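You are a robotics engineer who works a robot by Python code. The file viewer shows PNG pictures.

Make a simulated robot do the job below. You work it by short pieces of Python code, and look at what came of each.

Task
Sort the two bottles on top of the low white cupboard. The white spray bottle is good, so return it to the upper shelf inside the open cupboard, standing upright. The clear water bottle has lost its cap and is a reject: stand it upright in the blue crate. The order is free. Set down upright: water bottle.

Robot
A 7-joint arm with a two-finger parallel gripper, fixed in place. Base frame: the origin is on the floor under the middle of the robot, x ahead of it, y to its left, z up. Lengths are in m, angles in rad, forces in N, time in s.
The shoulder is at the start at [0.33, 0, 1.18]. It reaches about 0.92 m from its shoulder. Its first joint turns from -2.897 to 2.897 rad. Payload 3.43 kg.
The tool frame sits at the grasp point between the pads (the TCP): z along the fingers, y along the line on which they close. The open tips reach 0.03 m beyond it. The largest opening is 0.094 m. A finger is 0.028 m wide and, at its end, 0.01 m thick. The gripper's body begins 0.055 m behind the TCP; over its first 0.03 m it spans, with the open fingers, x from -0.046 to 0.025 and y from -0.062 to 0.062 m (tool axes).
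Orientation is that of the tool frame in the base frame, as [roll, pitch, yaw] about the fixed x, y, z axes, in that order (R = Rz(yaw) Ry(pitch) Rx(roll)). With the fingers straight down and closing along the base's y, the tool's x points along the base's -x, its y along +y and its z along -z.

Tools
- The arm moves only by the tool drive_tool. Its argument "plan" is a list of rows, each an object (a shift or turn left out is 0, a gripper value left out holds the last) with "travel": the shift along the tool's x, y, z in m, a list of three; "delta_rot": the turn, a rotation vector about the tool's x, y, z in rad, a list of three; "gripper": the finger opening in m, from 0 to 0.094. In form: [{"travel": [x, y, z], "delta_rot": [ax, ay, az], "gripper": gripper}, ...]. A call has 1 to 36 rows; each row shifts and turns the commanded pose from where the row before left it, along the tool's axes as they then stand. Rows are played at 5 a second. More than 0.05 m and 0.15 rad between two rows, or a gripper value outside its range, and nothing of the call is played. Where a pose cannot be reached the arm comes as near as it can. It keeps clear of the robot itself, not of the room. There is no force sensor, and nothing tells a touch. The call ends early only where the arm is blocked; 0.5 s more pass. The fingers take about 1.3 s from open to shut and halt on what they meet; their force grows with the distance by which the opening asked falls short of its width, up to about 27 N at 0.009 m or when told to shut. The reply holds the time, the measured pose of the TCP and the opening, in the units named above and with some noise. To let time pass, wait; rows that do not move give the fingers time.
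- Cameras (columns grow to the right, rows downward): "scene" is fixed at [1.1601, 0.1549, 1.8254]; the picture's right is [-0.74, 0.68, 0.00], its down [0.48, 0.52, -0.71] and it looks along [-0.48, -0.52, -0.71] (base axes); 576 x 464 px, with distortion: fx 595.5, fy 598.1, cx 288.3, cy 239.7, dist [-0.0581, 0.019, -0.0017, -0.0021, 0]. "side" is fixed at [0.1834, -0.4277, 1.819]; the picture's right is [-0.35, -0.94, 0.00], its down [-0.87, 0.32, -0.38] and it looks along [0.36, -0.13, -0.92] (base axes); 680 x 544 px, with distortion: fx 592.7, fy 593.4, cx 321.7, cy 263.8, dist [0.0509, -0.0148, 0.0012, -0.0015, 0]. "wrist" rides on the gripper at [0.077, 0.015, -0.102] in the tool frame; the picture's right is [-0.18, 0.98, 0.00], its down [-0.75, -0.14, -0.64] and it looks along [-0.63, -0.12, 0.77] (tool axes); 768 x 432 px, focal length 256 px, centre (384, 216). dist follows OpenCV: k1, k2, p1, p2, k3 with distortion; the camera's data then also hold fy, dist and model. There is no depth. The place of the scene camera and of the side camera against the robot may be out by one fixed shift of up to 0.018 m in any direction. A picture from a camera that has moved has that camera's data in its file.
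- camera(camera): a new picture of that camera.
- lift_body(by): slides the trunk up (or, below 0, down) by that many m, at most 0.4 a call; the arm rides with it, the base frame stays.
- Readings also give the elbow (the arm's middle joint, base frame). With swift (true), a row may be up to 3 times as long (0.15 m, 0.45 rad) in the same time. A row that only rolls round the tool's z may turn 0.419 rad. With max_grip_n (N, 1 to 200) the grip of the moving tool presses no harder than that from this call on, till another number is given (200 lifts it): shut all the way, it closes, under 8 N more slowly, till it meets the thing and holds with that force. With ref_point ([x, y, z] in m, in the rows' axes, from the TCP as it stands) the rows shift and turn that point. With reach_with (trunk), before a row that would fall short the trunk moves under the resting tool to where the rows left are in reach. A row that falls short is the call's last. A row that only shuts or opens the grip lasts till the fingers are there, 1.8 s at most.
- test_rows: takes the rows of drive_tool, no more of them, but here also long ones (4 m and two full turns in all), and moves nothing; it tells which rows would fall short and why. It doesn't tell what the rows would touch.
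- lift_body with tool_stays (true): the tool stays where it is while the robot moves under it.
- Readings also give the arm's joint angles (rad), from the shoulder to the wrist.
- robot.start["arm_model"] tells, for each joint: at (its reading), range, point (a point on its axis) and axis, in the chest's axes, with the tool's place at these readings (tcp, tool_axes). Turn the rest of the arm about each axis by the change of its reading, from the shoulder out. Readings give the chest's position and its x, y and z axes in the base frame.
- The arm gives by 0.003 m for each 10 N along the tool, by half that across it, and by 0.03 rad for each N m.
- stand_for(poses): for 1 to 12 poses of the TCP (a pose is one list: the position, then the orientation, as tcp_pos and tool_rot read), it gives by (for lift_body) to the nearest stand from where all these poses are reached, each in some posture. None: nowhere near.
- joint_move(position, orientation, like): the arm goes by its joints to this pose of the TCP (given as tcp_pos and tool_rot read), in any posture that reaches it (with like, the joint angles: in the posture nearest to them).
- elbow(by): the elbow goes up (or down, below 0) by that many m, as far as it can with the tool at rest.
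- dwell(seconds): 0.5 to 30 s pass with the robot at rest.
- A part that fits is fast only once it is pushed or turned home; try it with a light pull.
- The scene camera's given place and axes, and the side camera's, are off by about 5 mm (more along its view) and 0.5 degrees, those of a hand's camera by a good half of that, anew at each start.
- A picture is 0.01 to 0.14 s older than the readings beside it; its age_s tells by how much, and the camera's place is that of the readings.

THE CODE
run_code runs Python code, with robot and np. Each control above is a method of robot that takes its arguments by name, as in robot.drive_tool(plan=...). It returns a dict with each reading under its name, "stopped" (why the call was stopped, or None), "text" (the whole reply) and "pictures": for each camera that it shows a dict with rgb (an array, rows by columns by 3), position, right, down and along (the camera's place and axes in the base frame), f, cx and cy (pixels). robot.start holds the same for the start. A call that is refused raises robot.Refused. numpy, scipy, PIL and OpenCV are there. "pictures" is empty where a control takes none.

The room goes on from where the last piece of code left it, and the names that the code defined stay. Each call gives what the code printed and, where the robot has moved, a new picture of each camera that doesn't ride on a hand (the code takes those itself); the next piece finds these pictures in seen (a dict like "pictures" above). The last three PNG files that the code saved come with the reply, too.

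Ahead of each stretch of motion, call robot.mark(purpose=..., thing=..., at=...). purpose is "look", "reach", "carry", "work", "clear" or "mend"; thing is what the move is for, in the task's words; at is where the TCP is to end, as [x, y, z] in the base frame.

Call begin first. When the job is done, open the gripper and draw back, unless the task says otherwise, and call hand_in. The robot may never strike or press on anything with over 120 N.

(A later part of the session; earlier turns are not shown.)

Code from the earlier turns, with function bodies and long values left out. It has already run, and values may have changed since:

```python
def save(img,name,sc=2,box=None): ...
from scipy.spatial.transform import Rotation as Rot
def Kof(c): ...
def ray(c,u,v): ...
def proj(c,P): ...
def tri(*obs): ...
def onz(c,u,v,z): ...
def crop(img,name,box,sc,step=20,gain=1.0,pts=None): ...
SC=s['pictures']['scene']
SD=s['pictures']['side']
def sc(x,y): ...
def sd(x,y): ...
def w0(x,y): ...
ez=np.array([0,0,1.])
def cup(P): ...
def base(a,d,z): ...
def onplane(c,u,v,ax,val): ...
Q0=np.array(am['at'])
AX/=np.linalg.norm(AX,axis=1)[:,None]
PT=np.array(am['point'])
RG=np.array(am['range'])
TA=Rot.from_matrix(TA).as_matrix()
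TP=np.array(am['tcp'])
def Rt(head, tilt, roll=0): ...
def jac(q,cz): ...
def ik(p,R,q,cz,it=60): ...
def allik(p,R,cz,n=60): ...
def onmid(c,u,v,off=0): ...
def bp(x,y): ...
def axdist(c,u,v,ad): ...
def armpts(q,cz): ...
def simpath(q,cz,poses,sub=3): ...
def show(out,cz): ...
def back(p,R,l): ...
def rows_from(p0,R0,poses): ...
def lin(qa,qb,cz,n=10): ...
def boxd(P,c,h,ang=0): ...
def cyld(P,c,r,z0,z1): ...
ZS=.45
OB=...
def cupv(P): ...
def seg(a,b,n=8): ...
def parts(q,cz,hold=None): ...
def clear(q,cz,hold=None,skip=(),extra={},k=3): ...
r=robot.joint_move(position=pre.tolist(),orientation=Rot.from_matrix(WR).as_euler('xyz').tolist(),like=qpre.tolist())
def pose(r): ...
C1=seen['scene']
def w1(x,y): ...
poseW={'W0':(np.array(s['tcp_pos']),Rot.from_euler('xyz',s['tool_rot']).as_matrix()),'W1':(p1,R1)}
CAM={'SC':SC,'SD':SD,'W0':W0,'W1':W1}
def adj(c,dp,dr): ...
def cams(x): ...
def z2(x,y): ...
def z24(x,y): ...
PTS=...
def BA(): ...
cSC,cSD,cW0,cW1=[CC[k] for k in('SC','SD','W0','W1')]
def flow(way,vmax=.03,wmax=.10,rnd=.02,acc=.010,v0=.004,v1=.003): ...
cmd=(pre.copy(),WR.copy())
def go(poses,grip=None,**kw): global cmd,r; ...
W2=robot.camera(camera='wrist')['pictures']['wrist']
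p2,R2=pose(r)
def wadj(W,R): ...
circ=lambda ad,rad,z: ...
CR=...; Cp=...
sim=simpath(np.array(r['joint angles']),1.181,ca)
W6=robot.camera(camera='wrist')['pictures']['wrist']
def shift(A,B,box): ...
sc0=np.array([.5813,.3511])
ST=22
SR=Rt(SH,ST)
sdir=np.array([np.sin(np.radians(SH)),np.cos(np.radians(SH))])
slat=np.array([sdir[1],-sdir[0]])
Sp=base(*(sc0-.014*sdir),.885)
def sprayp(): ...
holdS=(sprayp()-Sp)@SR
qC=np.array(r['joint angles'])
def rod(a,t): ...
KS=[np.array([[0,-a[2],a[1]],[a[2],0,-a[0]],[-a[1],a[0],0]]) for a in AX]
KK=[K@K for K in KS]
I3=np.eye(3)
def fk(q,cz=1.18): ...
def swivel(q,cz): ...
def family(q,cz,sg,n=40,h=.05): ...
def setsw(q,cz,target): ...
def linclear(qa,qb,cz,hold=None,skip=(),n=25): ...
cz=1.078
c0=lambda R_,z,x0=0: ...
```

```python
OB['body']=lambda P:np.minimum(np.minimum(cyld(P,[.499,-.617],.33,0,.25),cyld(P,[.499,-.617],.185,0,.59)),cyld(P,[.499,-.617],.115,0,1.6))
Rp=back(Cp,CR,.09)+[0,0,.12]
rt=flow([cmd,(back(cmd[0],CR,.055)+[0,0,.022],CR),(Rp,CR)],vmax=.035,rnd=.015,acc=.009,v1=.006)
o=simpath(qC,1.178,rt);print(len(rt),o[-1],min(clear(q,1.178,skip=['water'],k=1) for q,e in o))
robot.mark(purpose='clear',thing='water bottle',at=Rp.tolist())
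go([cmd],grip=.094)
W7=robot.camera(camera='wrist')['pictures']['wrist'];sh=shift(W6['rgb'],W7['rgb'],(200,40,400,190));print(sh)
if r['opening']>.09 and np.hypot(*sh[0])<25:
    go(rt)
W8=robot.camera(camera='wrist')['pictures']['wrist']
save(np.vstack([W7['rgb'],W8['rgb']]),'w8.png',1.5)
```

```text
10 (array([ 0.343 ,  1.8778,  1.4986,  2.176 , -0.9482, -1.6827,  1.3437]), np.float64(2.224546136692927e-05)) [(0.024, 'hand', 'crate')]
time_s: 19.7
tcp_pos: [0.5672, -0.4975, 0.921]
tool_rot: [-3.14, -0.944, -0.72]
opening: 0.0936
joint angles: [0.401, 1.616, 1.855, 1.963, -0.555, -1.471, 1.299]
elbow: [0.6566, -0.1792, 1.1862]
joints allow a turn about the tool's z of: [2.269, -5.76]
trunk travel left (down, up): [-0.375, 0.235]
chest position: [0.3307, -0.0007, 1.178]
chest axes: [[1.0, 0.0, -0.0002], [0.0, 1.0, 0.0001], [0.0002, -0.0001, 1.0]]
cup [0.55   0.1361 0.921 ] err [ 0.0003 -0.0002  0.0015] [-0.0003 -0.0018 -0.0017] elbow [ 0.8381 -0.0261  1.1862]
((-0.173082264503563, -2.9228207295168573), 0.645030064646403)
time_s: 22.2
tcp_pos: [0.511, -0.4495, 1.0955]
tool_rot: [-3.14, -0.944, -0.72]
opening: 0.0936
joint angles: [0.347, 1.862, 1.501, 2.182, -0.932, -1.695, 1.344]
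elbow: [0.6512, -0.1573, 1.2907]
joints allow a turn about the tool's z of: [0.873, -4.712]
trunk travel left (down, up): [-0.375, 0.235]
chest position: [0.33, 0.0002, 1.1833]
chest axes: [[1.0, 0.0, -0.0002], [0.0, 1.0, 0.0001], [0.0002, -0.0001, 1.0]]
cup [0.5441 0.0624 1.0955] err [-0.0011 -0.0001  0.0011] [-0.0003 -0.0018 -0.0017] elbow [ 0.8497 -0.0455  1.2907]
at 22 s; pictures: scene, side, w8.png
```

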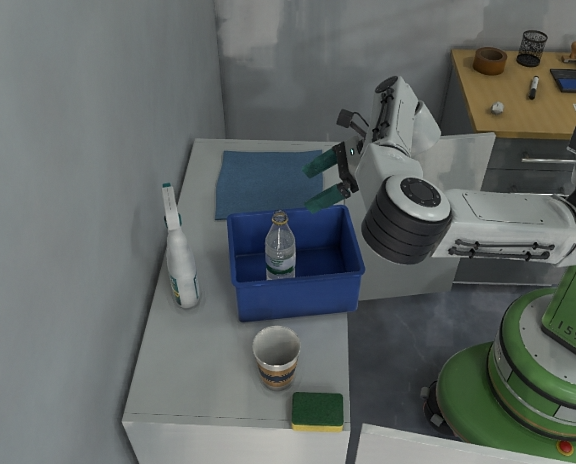

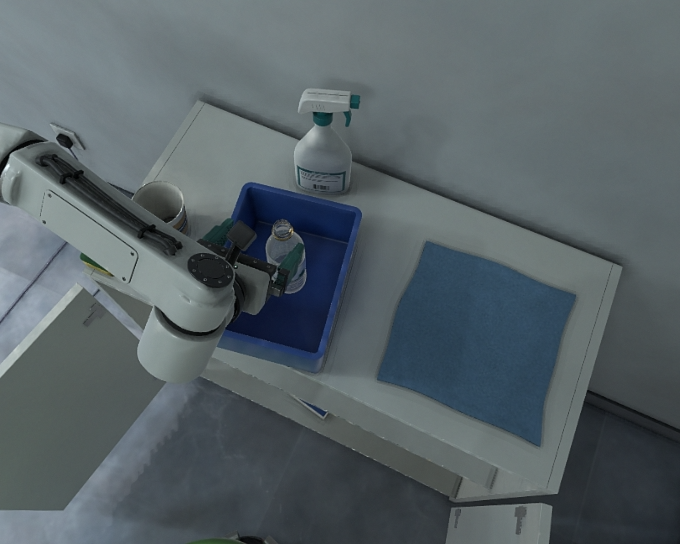

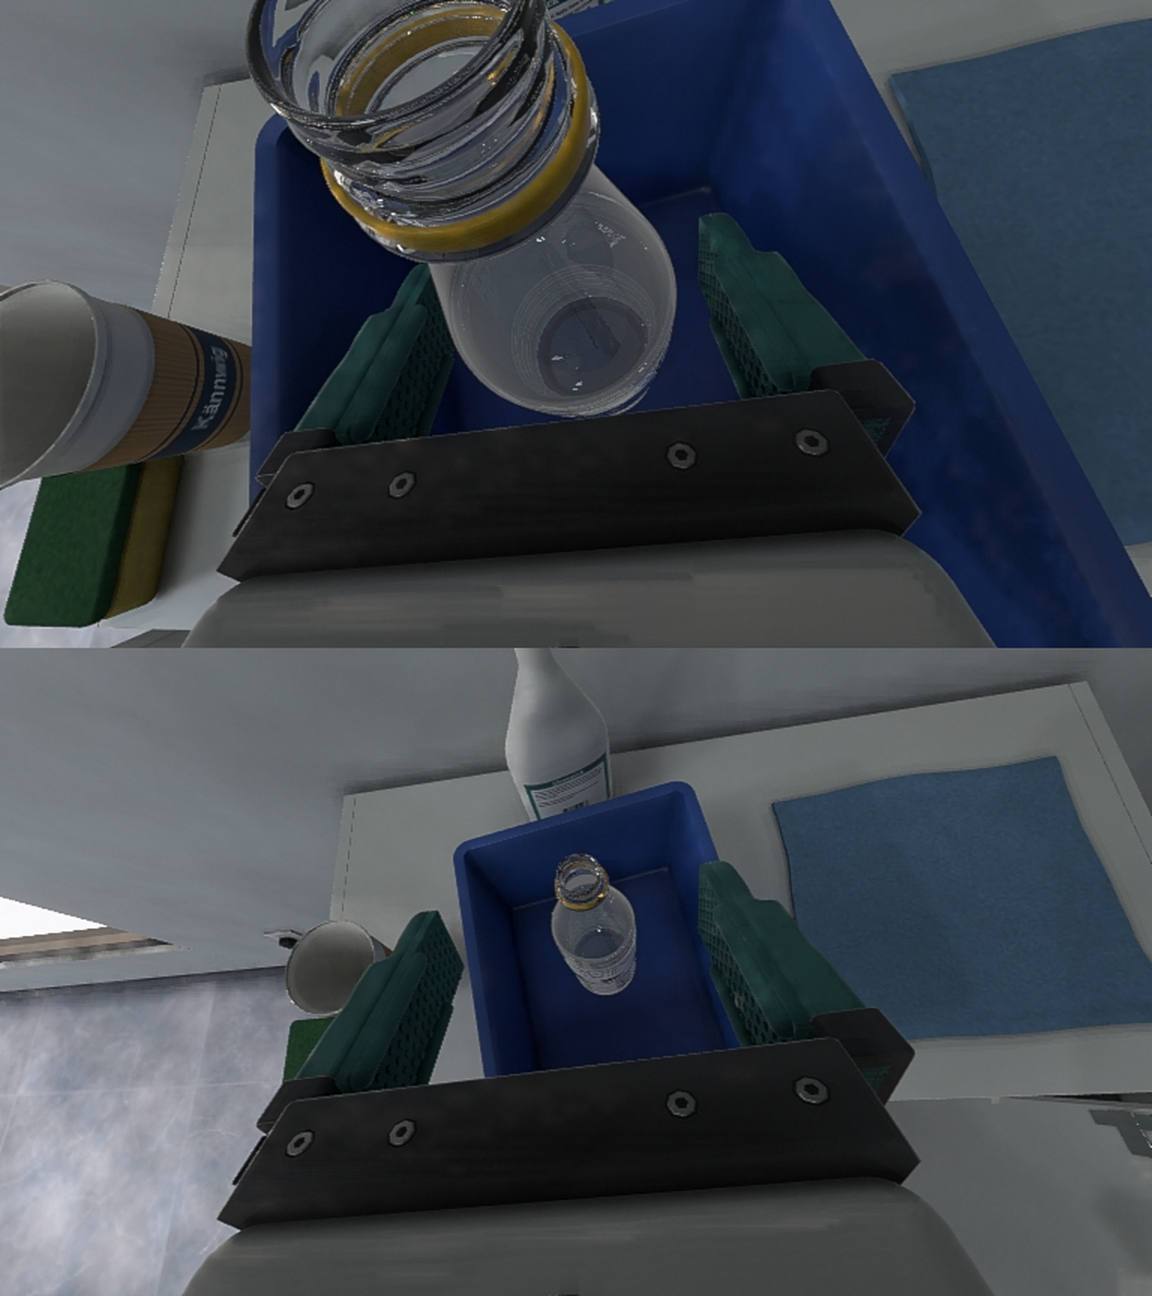

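```python
crop(W8['rgb'],'a.png',(330,0,450,250),5,gain=1.8)
crop(seen['scene']['rgb'],'b.png',(150,170,380,430),4,gain=1.3)
p8,R8=pose(r);cW8=wadj(W8,R8);qR=np.array(r['joint angles'])
for hic,hh in[((.735,.285,1.09),-68),((.73,.295,1.10),-70),((.75,.285,1.09),-70),((.745,.275,1.10),-66)]:
    q,e=ik(base(*hic),Rt(hh,ST+2),[.1,1.55,1.6,1.2,.5,1.0,1.3],1.183,100);q=setsw(q,1.183,15)
    cz=1.183-(hic[2]-.98);pp_=fk(q,cz)[:2]
    o=simpath(q,cz,flow([pp_,(back(Sp,SR,.085)+[0,0,.005],SR),(Sp,SR)]))
    print(hic,np.round(q,2),linclear(qR,q,1.183),clear(q,cz,k=2),'\n   ',np.round(o[-1][0],2),min(clear(q,cz,k=1,skip=['spray',('fing','wall')]) for q,e in o))
res=[]
for cz in(1.07,1.0):
 for aP in(.3,.38,.46):
  for hP in(0,-15,-30):
   for sw in(-20,-40,-60):
    PR=Rt(hP,ST);Pp=base(aP,.11,ZS+.085);Bp=base(aP-.2*np.tan(np.radians(hP))*.5,-.125,ZS+.125)
    qB,e=ik(Bp,PR,[.5,.35,1.5,1.9,.7,-1.2,1.8],cz,100);qB=setsw(qB,cz,sw)
    o=simpath(qB,cz,[(Bp+(Pp+[0,0,.02]-Bp)*t,PR) for t in(0,.25,.5,.75,1)]+[(Pp,PR)])
    cl=min(clear(q,cz,k=1,skip=['shelf',('wrist','top')])[0] for q,e in o)
    res.append((cl,cz,aP,hP,round(swivel(qB,cz)),np.round(qB,2).tolist(),np.round(o[-1][0],2).tolist(),round(max(e for q,e in o),4)))
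for x in sorted(res,reverse=True)[:22]:print(x)
```

```text
(0.735, 0.285, 1.09) [-0.07  1.68  1.61  1.31  0.46  0.83  1.15] ((0.053, 'fing', 'water', np.float64(0.08)), 'tilt', 28, 'dev', np.float64(0.182), 'zmin', np.float64(1.09)) [(0.034, 'fing', 'crate'), (0.075, 'hand', 'cup')] 
    [0.35 1.47 1.55 0.87 0.56 0.87 1.29] [(0.022, 'fing', 'crate')]
(0.73, 0.295, 1.1) [-0.02  1.68  1.58  1.22  0.47  0.9   1.17] ((0.053, 'fing', 'wall', np.float64(0.79)), 'tilt', 29, 'dev', np.float64(0.192), 'zmin', np.float64(1.095)) [(0.036, 'fing', 'crate'), (0.069, 'fing', 'wall')] 
    [0.35 1.49 1.55 0.88 0.55 0.87 1.28] [(0.027, 'fing', 'crate')]
(0.75, 0.285, 1.09) [-0.06  1.67  1.6   1.23  0.44  0.92  1.21] ((0.053, 'fing', 'water', np.float64(0.08)), 'tilt', 28, 'dev', np.float64(0.192), 'zmin', np.float64(1.09)) [(0.046, 'fing', 'crate'), (0.074, 'hand', 'cup')] 
    [0.36 1.48 1.56 0.86 0.53 0.87 1.3 ] [(0.026, 'fing', 'crate')]
(0.745, 0.275, 1.1) [-0.12  1.71  1.6   1.38  0.48  0.78  1.11] ((0.054, 'fing', 'water', np.float64(0.08)), 'tilt', 28, 'dev', np.float64(0.177), 'zmin', np.float64(1.095)) [(0.039, 'fing', 'crate'), (0.07, 'hand', 'cup')] 
    [0.35 1.48 1.54 0.89 0.58 0.87 1.27] [(0.02, 'fing', 'crate')]
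((0.048, 'fore', 'top'), 1.07, 0.46, 0, -60, [0.09, 0.41, 2.3, 1.94, 0.89, -1.69, 1.61], [0.48, 0.46, 1.48, 1.41, 0.73, -1.11, 1.65], np.float64(0.0))
((0.048, 'fore', 'top'), 1.07, 0.38, 0, -60, [0.65, 0.34, 1.78, 1.74, 0.86, -1.71, 1.61], [0.92, 0.61, 1.32, 1.15, 0.64, -1.21, 1.48], np.float64(0.0))
((0.048, 'fore', 'top'), 1.0, 0.38, 0, -60, [0.64, 0.38, 1.77, 1.95, 0.85, -1.83, 1.77], [0.78, 0.61, 1.35, 1.43, 0.58, -1.32, 1.68], np.float64(0.0002))
((0.048, 'fore', 'top'), 1.0, 0.3, 0, -60, [1.21, 0.4, 1.23, 1.7, 0.84, -1.8, 1.75], [1.18, 0.66, 1.03, 1.13, 0.63, -1.28, 1.64], np.float64(0.0002))
((0.047, 'fore', 'top'), 1.07, 0.3, 0, -60, [1.3, 0.37, 1.16, 1.47, 0.85, -1.68, 1.58], [1.39, 0.71, 0.94, 0.72, 0.7, -1.11, 1.39], np.float64(0.0))
((0.047, 'fore', 'top'), 1.0, 0.38, -15, -60, [0.13, 0.44, 2.2, 2.13, 0.8, -1.55, 1.87], [0.55, 0.52, 1.41, 1.54, 0.55, -1.0, 1.91], np.float64(0.0001))
((0.045, 'fore', 'top'), 1.07, 0.38, -15, -60, [0.11, 0.41, 2.26, 1.92, 0.86, -1.44, 1.71], [0.68, 0.49, 1.35, 1.3, 0.7, -0.88, 1.72], np.float64(0.0))
((0.045, 'fore', 'top'), 1.0, 0.3, -15, -60, [0.65, 0.37, 1.72, 1.93, 0.79, -1.56, 1.88], [0.93, 0.66, 1.27, 1.29, 0.53, -1.07, 1.74], np.float64(0.0001))
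((0.043, 'fore', 'top'), 1.0, 0.3, -30, -60, [0.12, 0.43, 2.14, 2.09, 0.68, -1.25, 2.02], [0.76, 0.59, 1.27, 1.37, 0.43, -0.74, 2.02], np.float64(0.0))
((0.041, 'fore', 'top'), 1.07, 0.3, 0, -39, [1.25, 0.58, 1.46, 1.43, 0.58, -1.82, 1.4], [1.37, 0.8, 1.2, 0.66, 0.5, -1.15, 1.28], np.float64(0.0))
((0.039, 'fore', 'top'), 1.07, 0.3, -30, -60, [0.1, 0.4, 2.2, 1.89, 0.78, -1.13, 1.86], [0.9, 0.57, 1.21, 1.12, 0.64, -0.62, 1.78], np.float64(0.0001))
((0.036, 'elbow', 'doorL'), 1.0, 0.46, 0, -60, [0.12, 0.45, 2.24, 2.15, 0.87, -1.81, 1.77], [0.37, 0.5, 1.54, 1.65, 0.62, -1.23, 1.81], np.float64(0.0002))
((0.035, 'elbow', 'top'), 1.0, 0.46, 0, -42, [0.44, 0.63, 2.12, 2.13, 0.68, -2.0, 1.58], [0.48, 0.77, 1.75, 1.61, 0.44, -1.39, 1.54], np.float64(0.0002))
((0.035, 'elbow', 'top'), 1.0, 0.46, 0, -42, [0.44, 0.63, 2.12, 2.13, 0.68, -2.0, 1.58], [0.48, 0.77, 1.75, 1.61, 0.44, -1.39, 1.54], np.float64(0.0002))
((0.035, 'elbow', 'crate'), 1.07, 0.3, -15, -59, [0.68, 0.34, 1.74, 1.72, 0.83, -1.46, 1.71], [1.09, 0.67, 1.25, 0.99, 0.63, -0.96, 1.51], np.float64(0.0))
((0.03, 'fore', 'top'), 1.07, 0.3, 0, -19, [1.31, 0.77, 1.67, 1.37, 0.28, -1.89, 1.19], [1.4, 0.89, 1.45, 0.59, 0.28, -1.15, 1.18], np.float64(0.0002))
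((0.029, 'elbow', 'top'), 1.0, 0.38, 0, -41, [0.81, 0.6, 1.8, 1.92, 0.63, -2.0, 1.57], [0.79, 0.76, 1.54, 1.4, 0.43, -1.4, 1.52], np.float64(0.0002))
((0.029, 'elbow', 'top'), 1.0, 0.38, 0, -41, [0.81, 0.6, 1.8, 1.92, 0.63, -2.0, 1.57], [0.79, 0.76, 1.54, 1.4, 0.43, -1.4, 1.52], np.float64(0.0002))
((0.028, 'fore', 'crate'), 1.07, 0.46, 0, -40, [0.47, 0.6, 2.17, 1.91, 0.67, -1.89, 1.41], [0.59, 0.73, 1.77, 1.37, 0.49, -1.3, 1.37], np.float64(0.0002))
((0.021, 'fore', 'crate'), 1.07, 0.38, -15, -40, [0.48, 0.6, 2.15, 1.9, 0.69, -1.64, 1.52], [0.72, 0.74, 1.68, 1.27, 0.52, -1.05, 1.44], np.float64(0.0))
((0.021, 'elbow', 'top'), 1.0, 0.38, -15, -40, [0.47, 0.65, 2.09, 2.11, 0.64, -1.75, 1.66], [0.61, 0.8, 1.69, 1.51, 0.41, -1.16, 1.6], np.float64(0.0001))
((0.021, 'elbow', 'crate'), 1.07, 0.38, 0, -40, [0.85, 0.56, 1.83, 1.7, 0.61, -1.88, 1.41], [0.94, 0.74, 1.54, 1.11, 0.46, -1.28, 1.34], np.float64(0.0))
at 22 s; pictures: a.png, b.png
```

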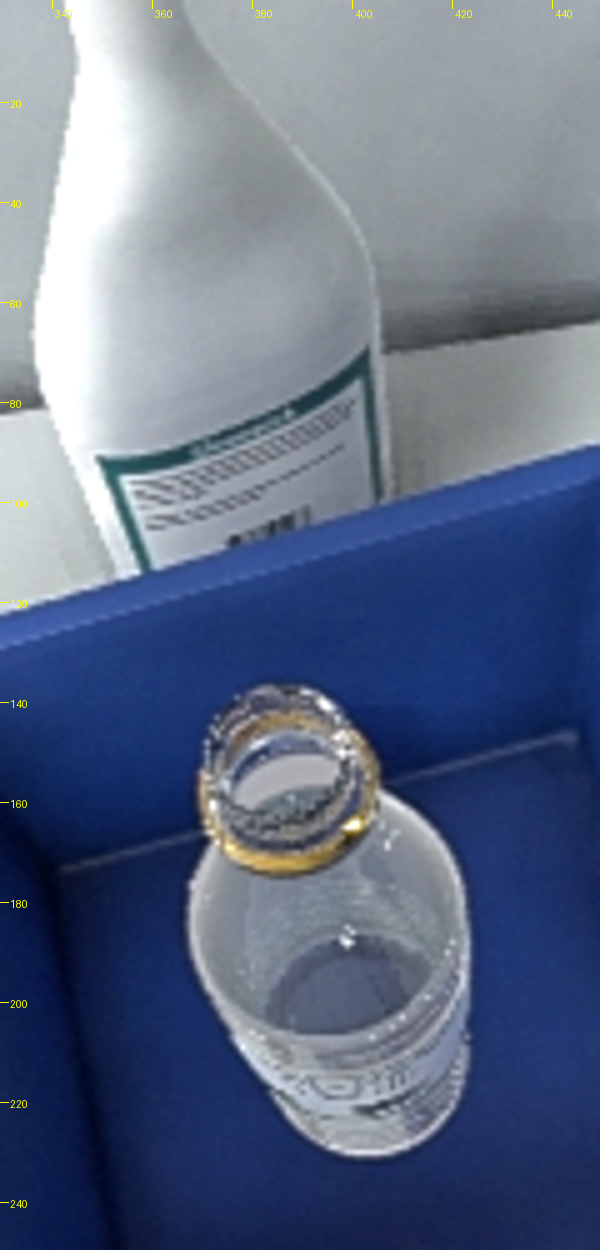

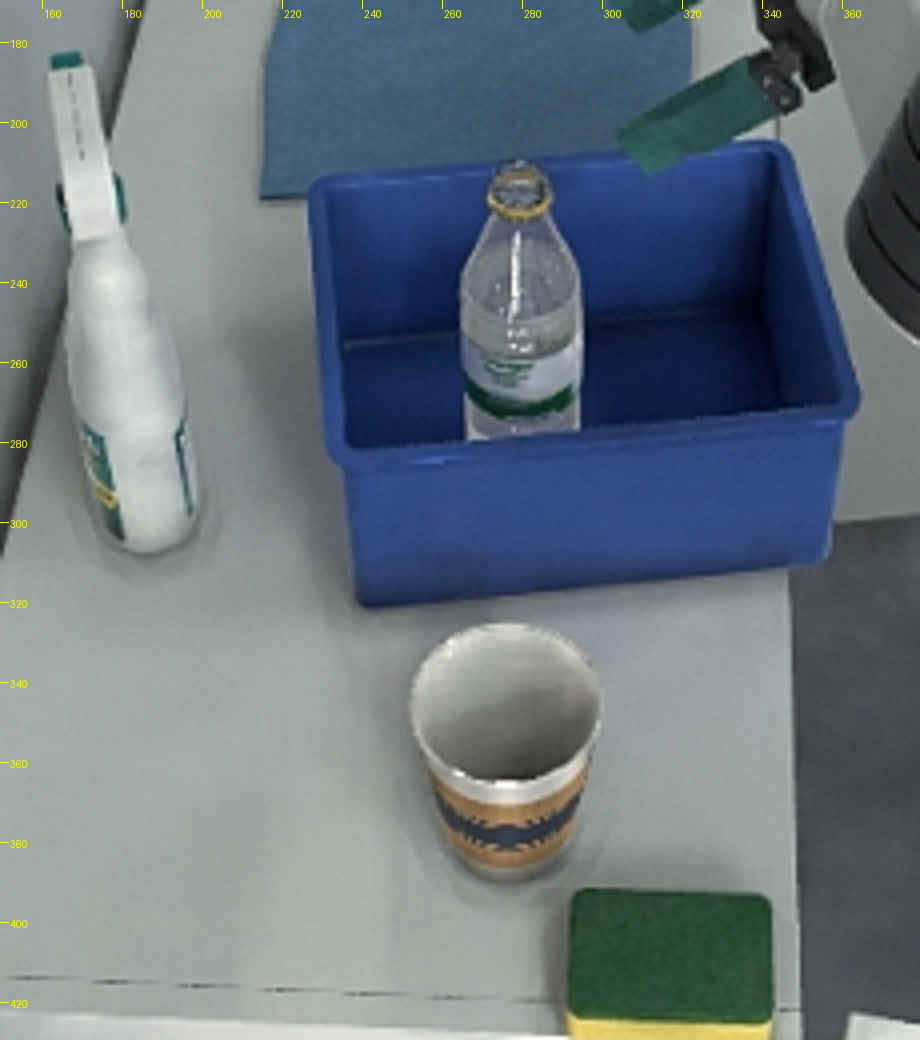

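```python
hi=base(.737,.288,1.09);HR=Rt(-69,ST+2)
q,e=ik(hi,HR,[.1,1.55,1.6,1.2,.5,1.0,1.3],1.183,100);qhi=setsw(q,1.183,17);print(qhi,linclear(qR,qhi,1.183))
robot.mark(purpose='reach',thing='spray bottle',at=Sp.tolist())
r=robot.joint_move(position=hi.tolist(),orientation=Rot.from_matrix(HR).as_euler('xyz').tolist(),like=qhi.tolist());print(r['text'])
p9,R9=pose(r);W9=robot.camera(camera='wrist')['pictures']['wrist']
qa=np.array(r['joint angles']);cl=clear(qa,r['chest position'][2]-.11,k=2);print(cl)
if np.abs(qa-qhi).max()<.2 and cl[0][0]>.025:
    r=robot.lift_body(by=-.11);print(r['text']);cmd=(hi-[0,0,.11],HR)
p10,R10=pose(r);W10=robot.camera(camera='wrist')['pictures']['wrist']
crop(W9['rgb'],'w9.png',(0,0,768,432),2,step=40,gain=1.3)
crop(W10['rgb'],'w10.png',(0,0,768,432),2,step=40,gain=1.3)
```

```text
[-0.0458  1.6927  1.6212  1.256   0.4237  0.8626  1.1945] ((0.052, 'fing', 'water', np.float64(0.08)), 'tilt', 27, 'dev', np.float64(0.185), 'zmin', np.float64(1.09))
time_s: 26.6
tcp_pos: [0.8073, -0.4722, 1.0903]
tool_rot: [3.135, -1.153, -1.988]
opening: 0.0936
joint angles: [-0.052, 1.67, 1.581, 1.269, 0.482, 0.871, 1.155]
elbow: [0.7011, -0.0145, 1.2186]
trunk travel left (down, up): [-0.375, 0.235]
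chest position: [0.3299, 0.0003, 1.1814]
chest axes: [[1.0, 0.0, -0.0002], [0.0, 1.0, 0.0], [0.0002, 0.0, 1.0]]
[(0.037, 'fing', 'crate'), (0.076, 'fing', 'wall')]
time_s: 28.7
tcp_pos: [0.8071, -0.4724, 0.9812]
tool_rot: [3.135, -1.153, -1.988]
opening: 0.0936
joint angles: [-0.052, 1.67, 1.58, 1.267, 0.482, 0.873, 1.154]
elbow: [0.7023, -0.019, 1.109]
trunk travel left (down, up): [-0.265, 0.345]
chest position: [0.3292, -0.0002, 1.0724]
chest axes: [[1.0, 0.0, -0.0003], [0.0, 1.0, 0.0], [0.0003, 0.0, 1.0]]
at 29 s; pictures: scene, side, w9.png, w10.png
```

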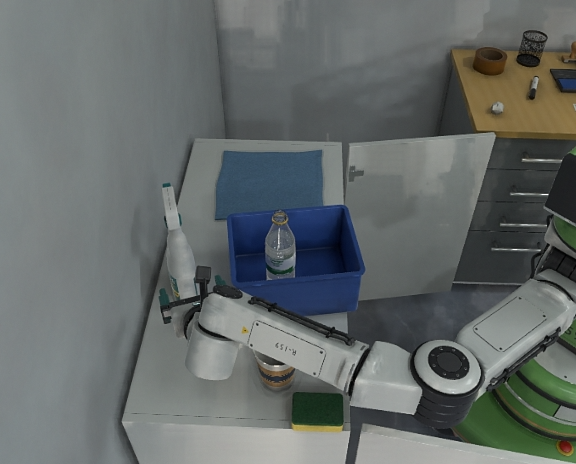

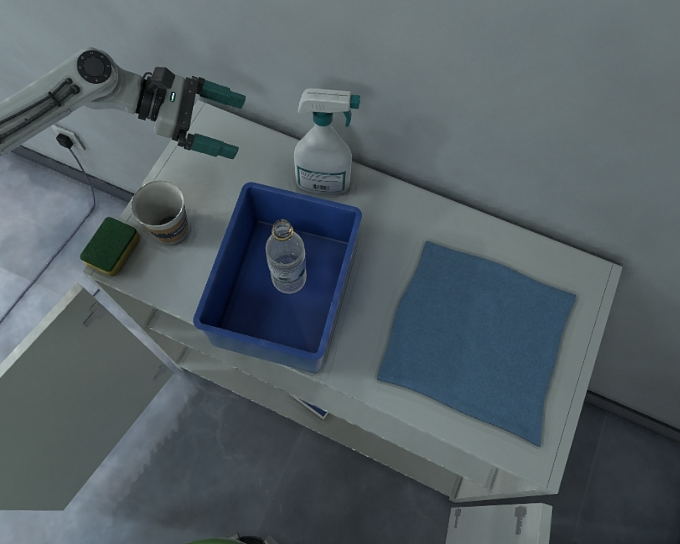

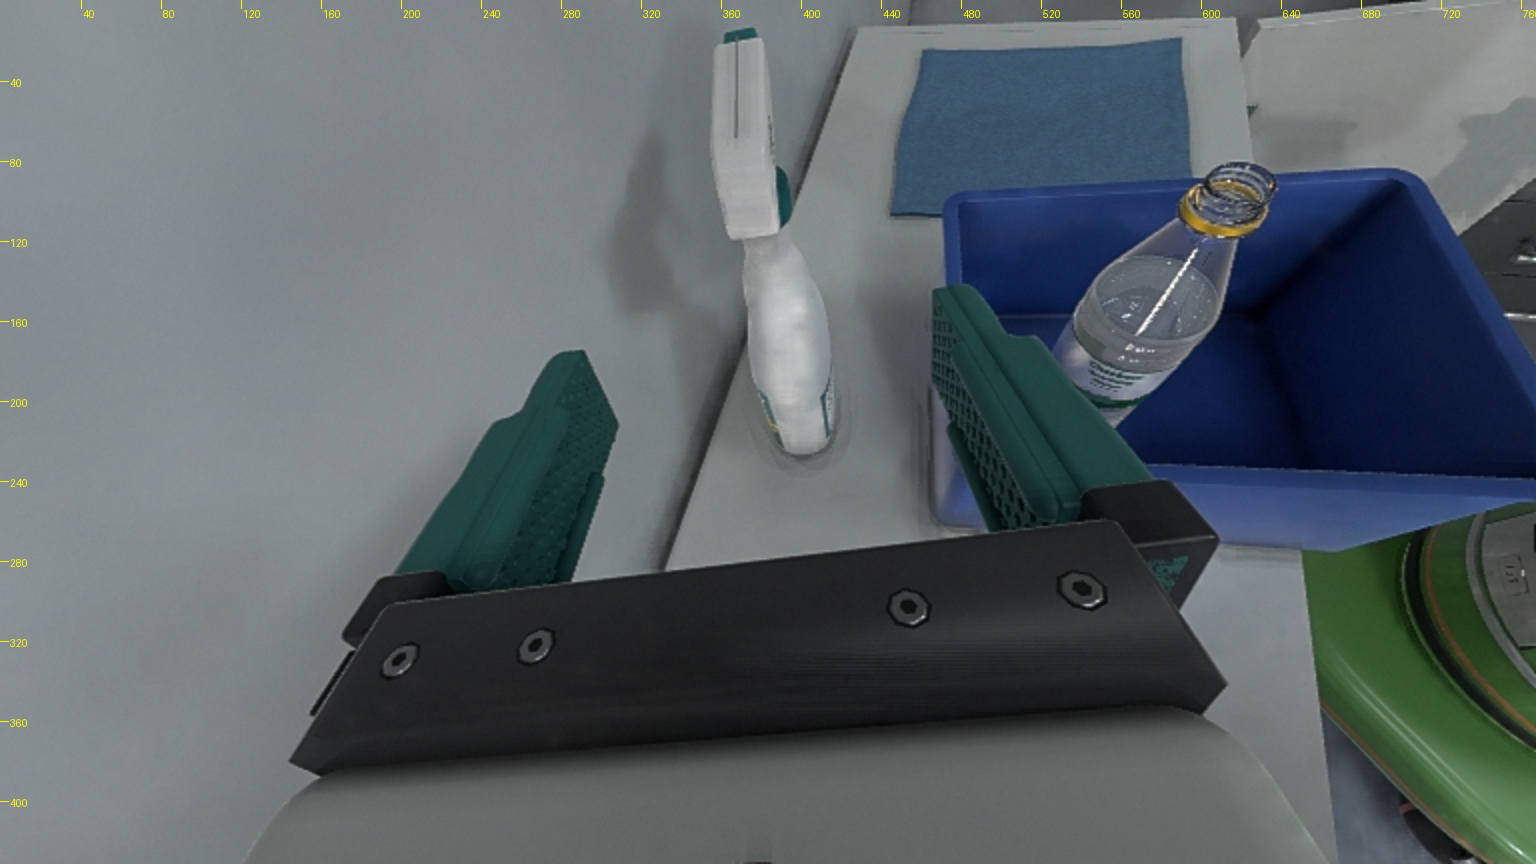

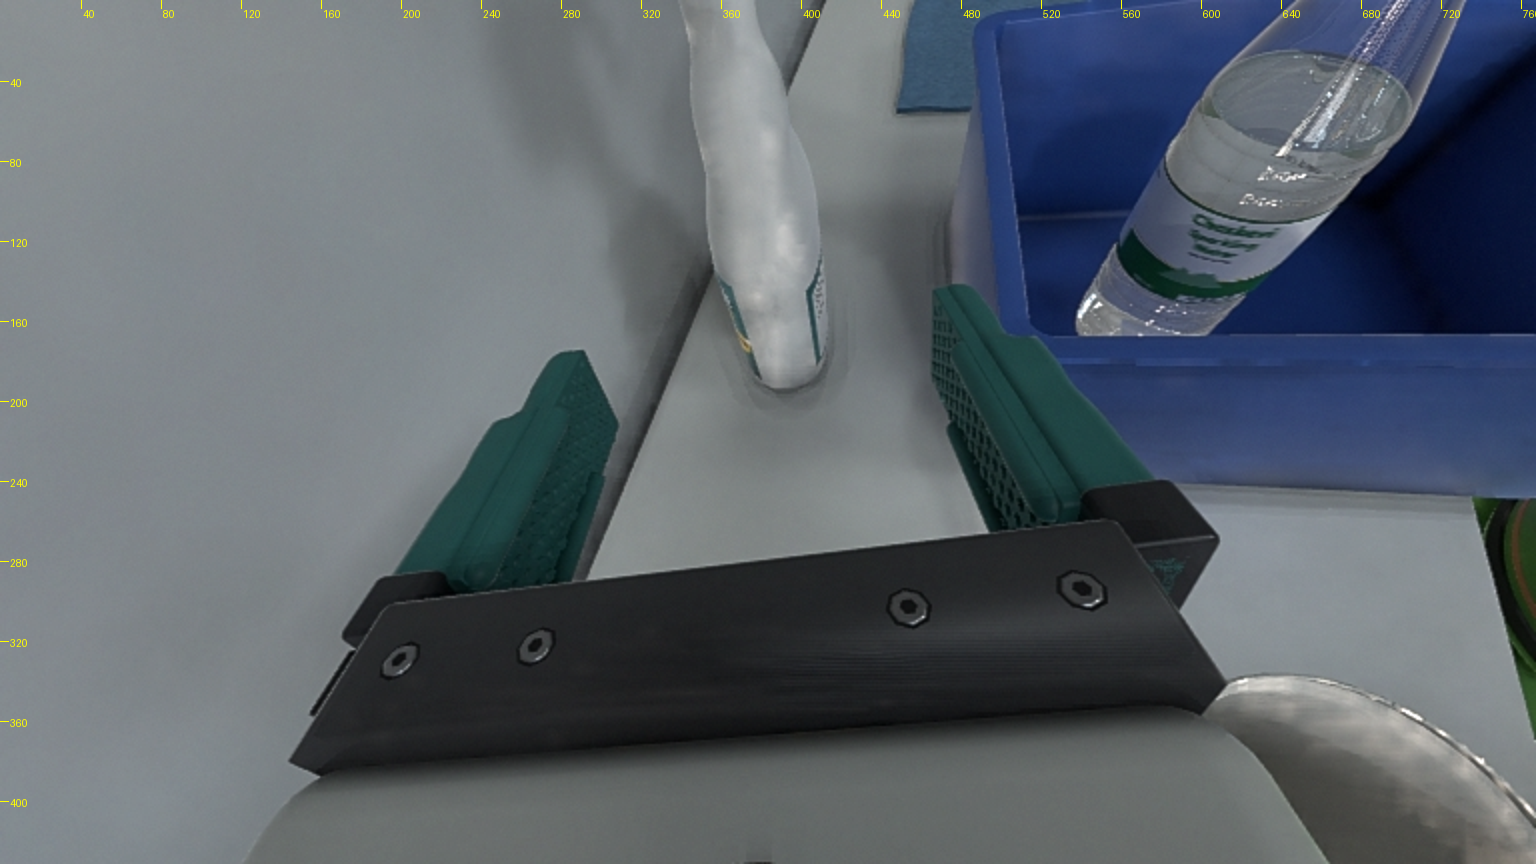

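```python
poseW.update({'W2':(p2,R2),'W8':(p8,R8),'W9':(p9,R9),'W10':(p10,R10)});CAM.update({'W2':W2,'W8':W8,'W9':W9,'W10':W10})
def z15(x,y): return (x/1.5-.5,(y-648)/1.5-.5)
PTS['backR'].update({'W9':z2(857,28),'W8':z15(1087,682)});PTS['frontR'].update({'W9':z2(1235,18)});PTS['backL'].update({'W8':z15(344,796)})
PTS['cloth1'].update({'W9':z2(922,50),'W8':z15(1057,757)});PTS['cloth2'].update({'W9':z2(1182,38)});PTS['cloth3'].update({'W9':z2(890,215),'W10':z2(897,111),'W8':z15(772,803)})
PTS['labTL'].update({'W2':(682,78.5),'W8':(348.6,90.5),'W10':z2(806,290)});PTS['labBL'].update({'W2':(603,141),'W10':z2(816,364)})
PTS['seamF'].update({'W9':z2(738,40)});PTS['seamR'].update({'W9':z2(736.5,137)})
PTS['labTR']={'W8':(403.5,68.5),'SD':(345.2,170.3)}
PTS['lab2T']={'W10':z2(732,287),'SC':(175.5,278.5),'W9':z2(767,395)}
PTS['wtop2']={'W9':z2(1241,184),'W8':(385.5,150.5),'SC':(279.5,215)}
xb,CC,X=BA()
cSC,cSD,cW8,cW9,cW10=[CC[k] for k in('SC','SD','W8','W9','W10')]
def ell(z,A=.054,B=.028,n=2.6,c=None):
    c=sc0 if c is None else c
    return np.array([base(*(c+A*np.sign(np.cos(t))*abs(np.cos(t))**(2/n)*sdir+B*np.sign(np.sin(t))*abs(np.sin(t))**(2/n)*slat),z) for t in np.linspace(0,2*np.pi,48)])
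pp=np.vstack([ell(.803),ell(.885),ell(.91)])
crop(W10['rgb'],'a.png',(320,0,450,220),5,gain=1.4,pts=proj(cW10,pp))
crop(W8['rgb'],'b.png',(310,0,440,130),7,gain=1.6,pts=proj(cW8,pp))
crop(SD['rgb'],'c.png',(270,80,380,205),8,gain=1.4,pts=proj(cSD,pp))
```

```text
rms 0.5660099449215547 max 3.4199976431462202
[-0.0088  0.009   0.0007 -0.0018  0.001   0.0003 -0.0009 -0.0027  0.0026
  0.0006  0.0001 -0.0002 -0.0047 -0.0037  0.0045 -0.0014  0.0013  0.0068
 -0.0036  0.0058 -0.0035 -0.0018]
backR [0.0032 0.4241 0.802 ]
frontR [ 0.0011 -0.0056  0.8014]
backL [0.9021 0.4202 0.7995]
frontL [ 0.8994 -0.0086  0.7987]
cloth1 [0.0654 0.3298 0.8071]
cloth2 [0.0482 0.0501 0.8062]
cloth3 [0.3486 0.3174 0.8055]
cloth4 [0.3302 0.0377 0.8012]
wtop [0.8004 0.2743 1.0124]
ring [0.8007 0.2745 0.9985]
labTL [0.6175 0.3185 0.8869]
labBL [0.6169 0.3181 0.8184]
cupc [0.7932 0.1336 0.9106]
seamF [0.5419 0.3621 1.071 ]
seamR [0.6041 0.343  1.0684]
doorLb [ 0.936  -0.4596  0.1259]
labTR [0.5311 0.3448 0.8869]
lab2T [0.629  0.3522 0.8983]
wtop2 [0.5495 0.1391 1.016 ]
at 29 s; pictures: a.png, b.png, c.png
```

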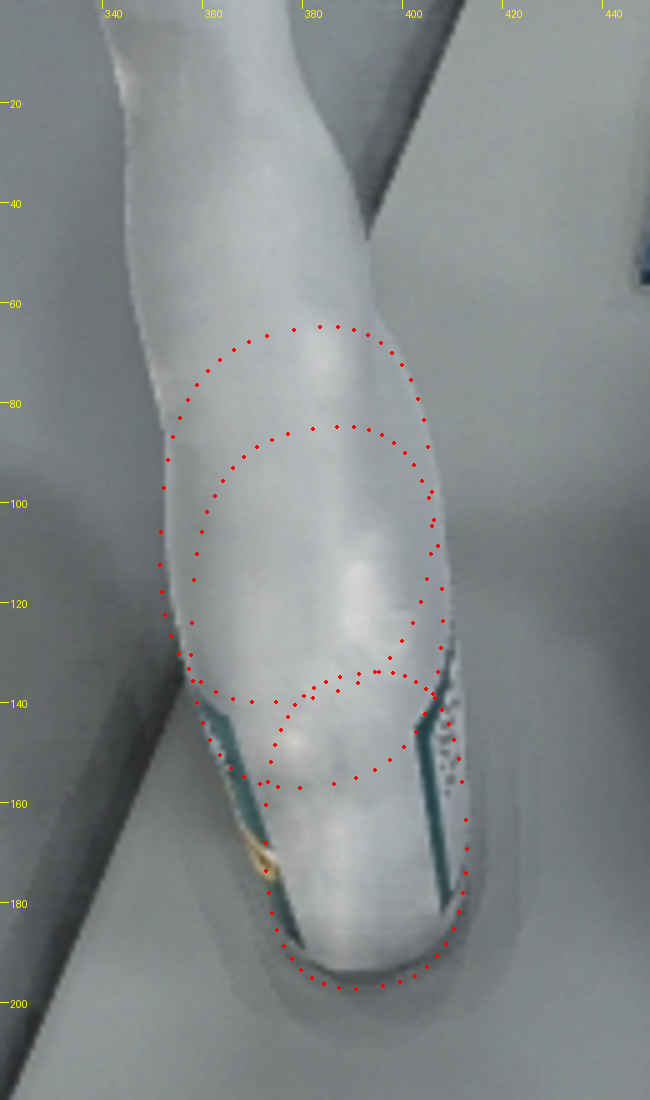

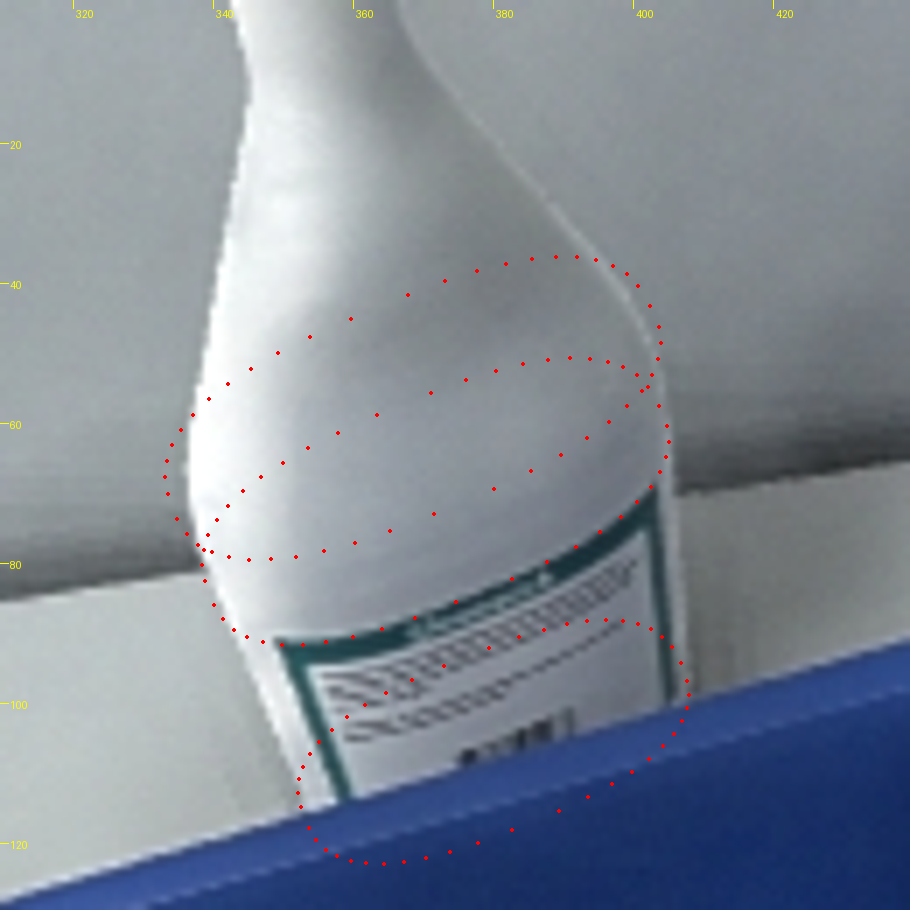

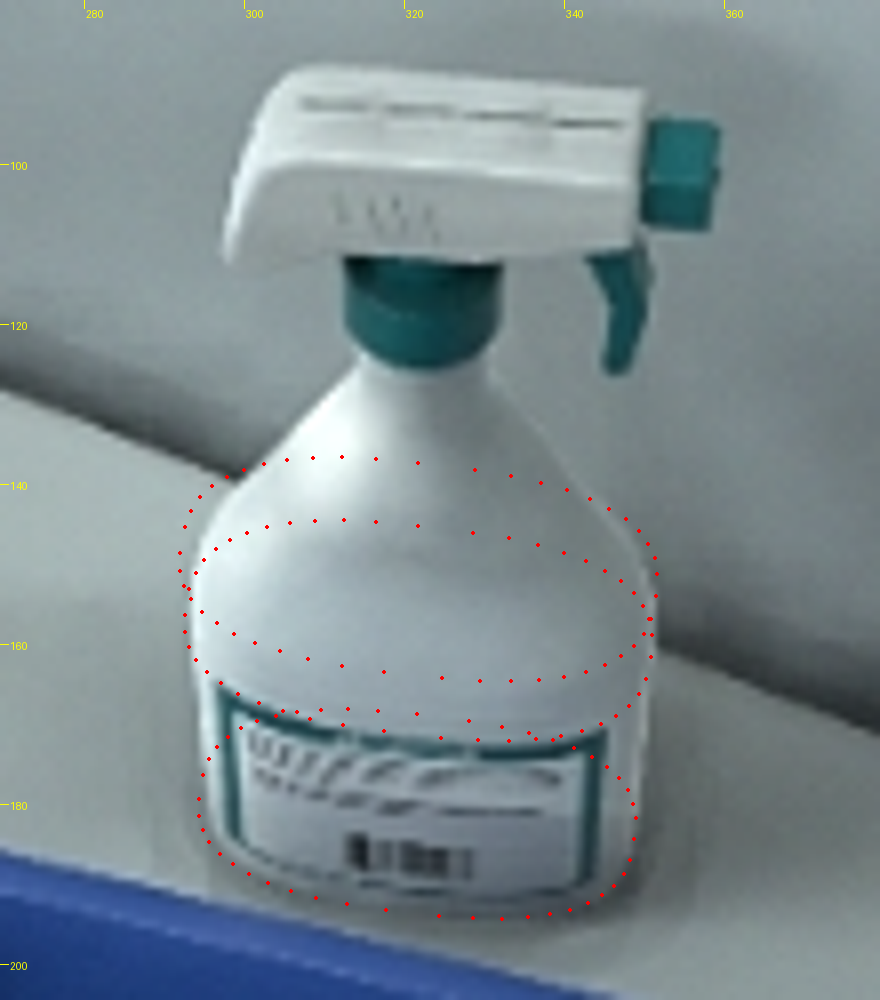

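```python
sc0=np.array([.5805,.350]);SH=-73;SR=Rt(SH,ST);sdir=np.array([np.sin(np.radians(SH)),np.cos(np.radians(SH))]);slat=np.array([sdir[1],-sdir[0]])
Sp=base(*(sc0-.0135*sdir),.887);holdS=(sprayp()-Sp)@SR
cz=r['chest position'][2]
ap=flow([cmd,(back(Sp,SR,.085)+[0,0,.004],SR),(Sp,SR)],vmax=.026,rnd=.015)
o=simpath(np.array(r['joint angles']),cz,ap);print(len(ap),o[-1],min(clear(q,cz,k=1,skip=['spray',('fing','wall')]) for q,e in o))
t=robot.test_rows(plan=rows_from(*cmd,ap));print(t['text'])
robot.mark(purpose='reach',thing='spray bottle',at=Sp.tolist())
go(ap,grip=.084,max_grip_n=26)
p11,R11=pose(r);W11=robot.camera(camera='wrist')['pictures']['wrist']
crop(W11['rgb'],'a.png',(0,0,768,432),2,step=40,gain=1.2,pts=proj(wadj(W11,R11),np.vstack([ell(.885)])))
crop(robot.camera(camera='side')['pictures']['side']['rgb'],'b.png',(150,70,390,260),5,gain=1.4)
```

```text
10 (array([0.3519, 1.4717, 1.5375, 0.878 , 0.5709, 0.8777, 1.2839]), np.float64(2.3437757028309884e-05)) [(0.023, 'fing', 'crate')]
every row is in reach
time_s: 31.3
tcp_pos: [0.7459, -0.6169, 0.8866]
tool_rot: [3.137, -1.188, -2.054]
opening: 0.0848
joint angles: [0.346, 1.463, 1.518, 0.895, 0.602, 0.873, 1.264]
elbow: [0.6645, -0.1589, 1.0338]
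joints allow a turn about the tool's z of: [1.92, -4.712]
trunk travel left (down, up): [-0.265, 0.345]
chest position: [0.3291, -0.0003, 1.0724]
chest axes: [[1.0, -0.0001, -0.0002], [0.0001, 1.0, 0.0001], [0.0002, -0.0001, 1.0]]
cup [0.5923 0.3468 0.8866] err [-0.0002 -0.0014 -0.0004] [-0.0002  0.0021  0.0026] elbow [ 0.858  -0.0349  1.0338]
at 31 s; pictures: scene, side, a.png, b.png
```

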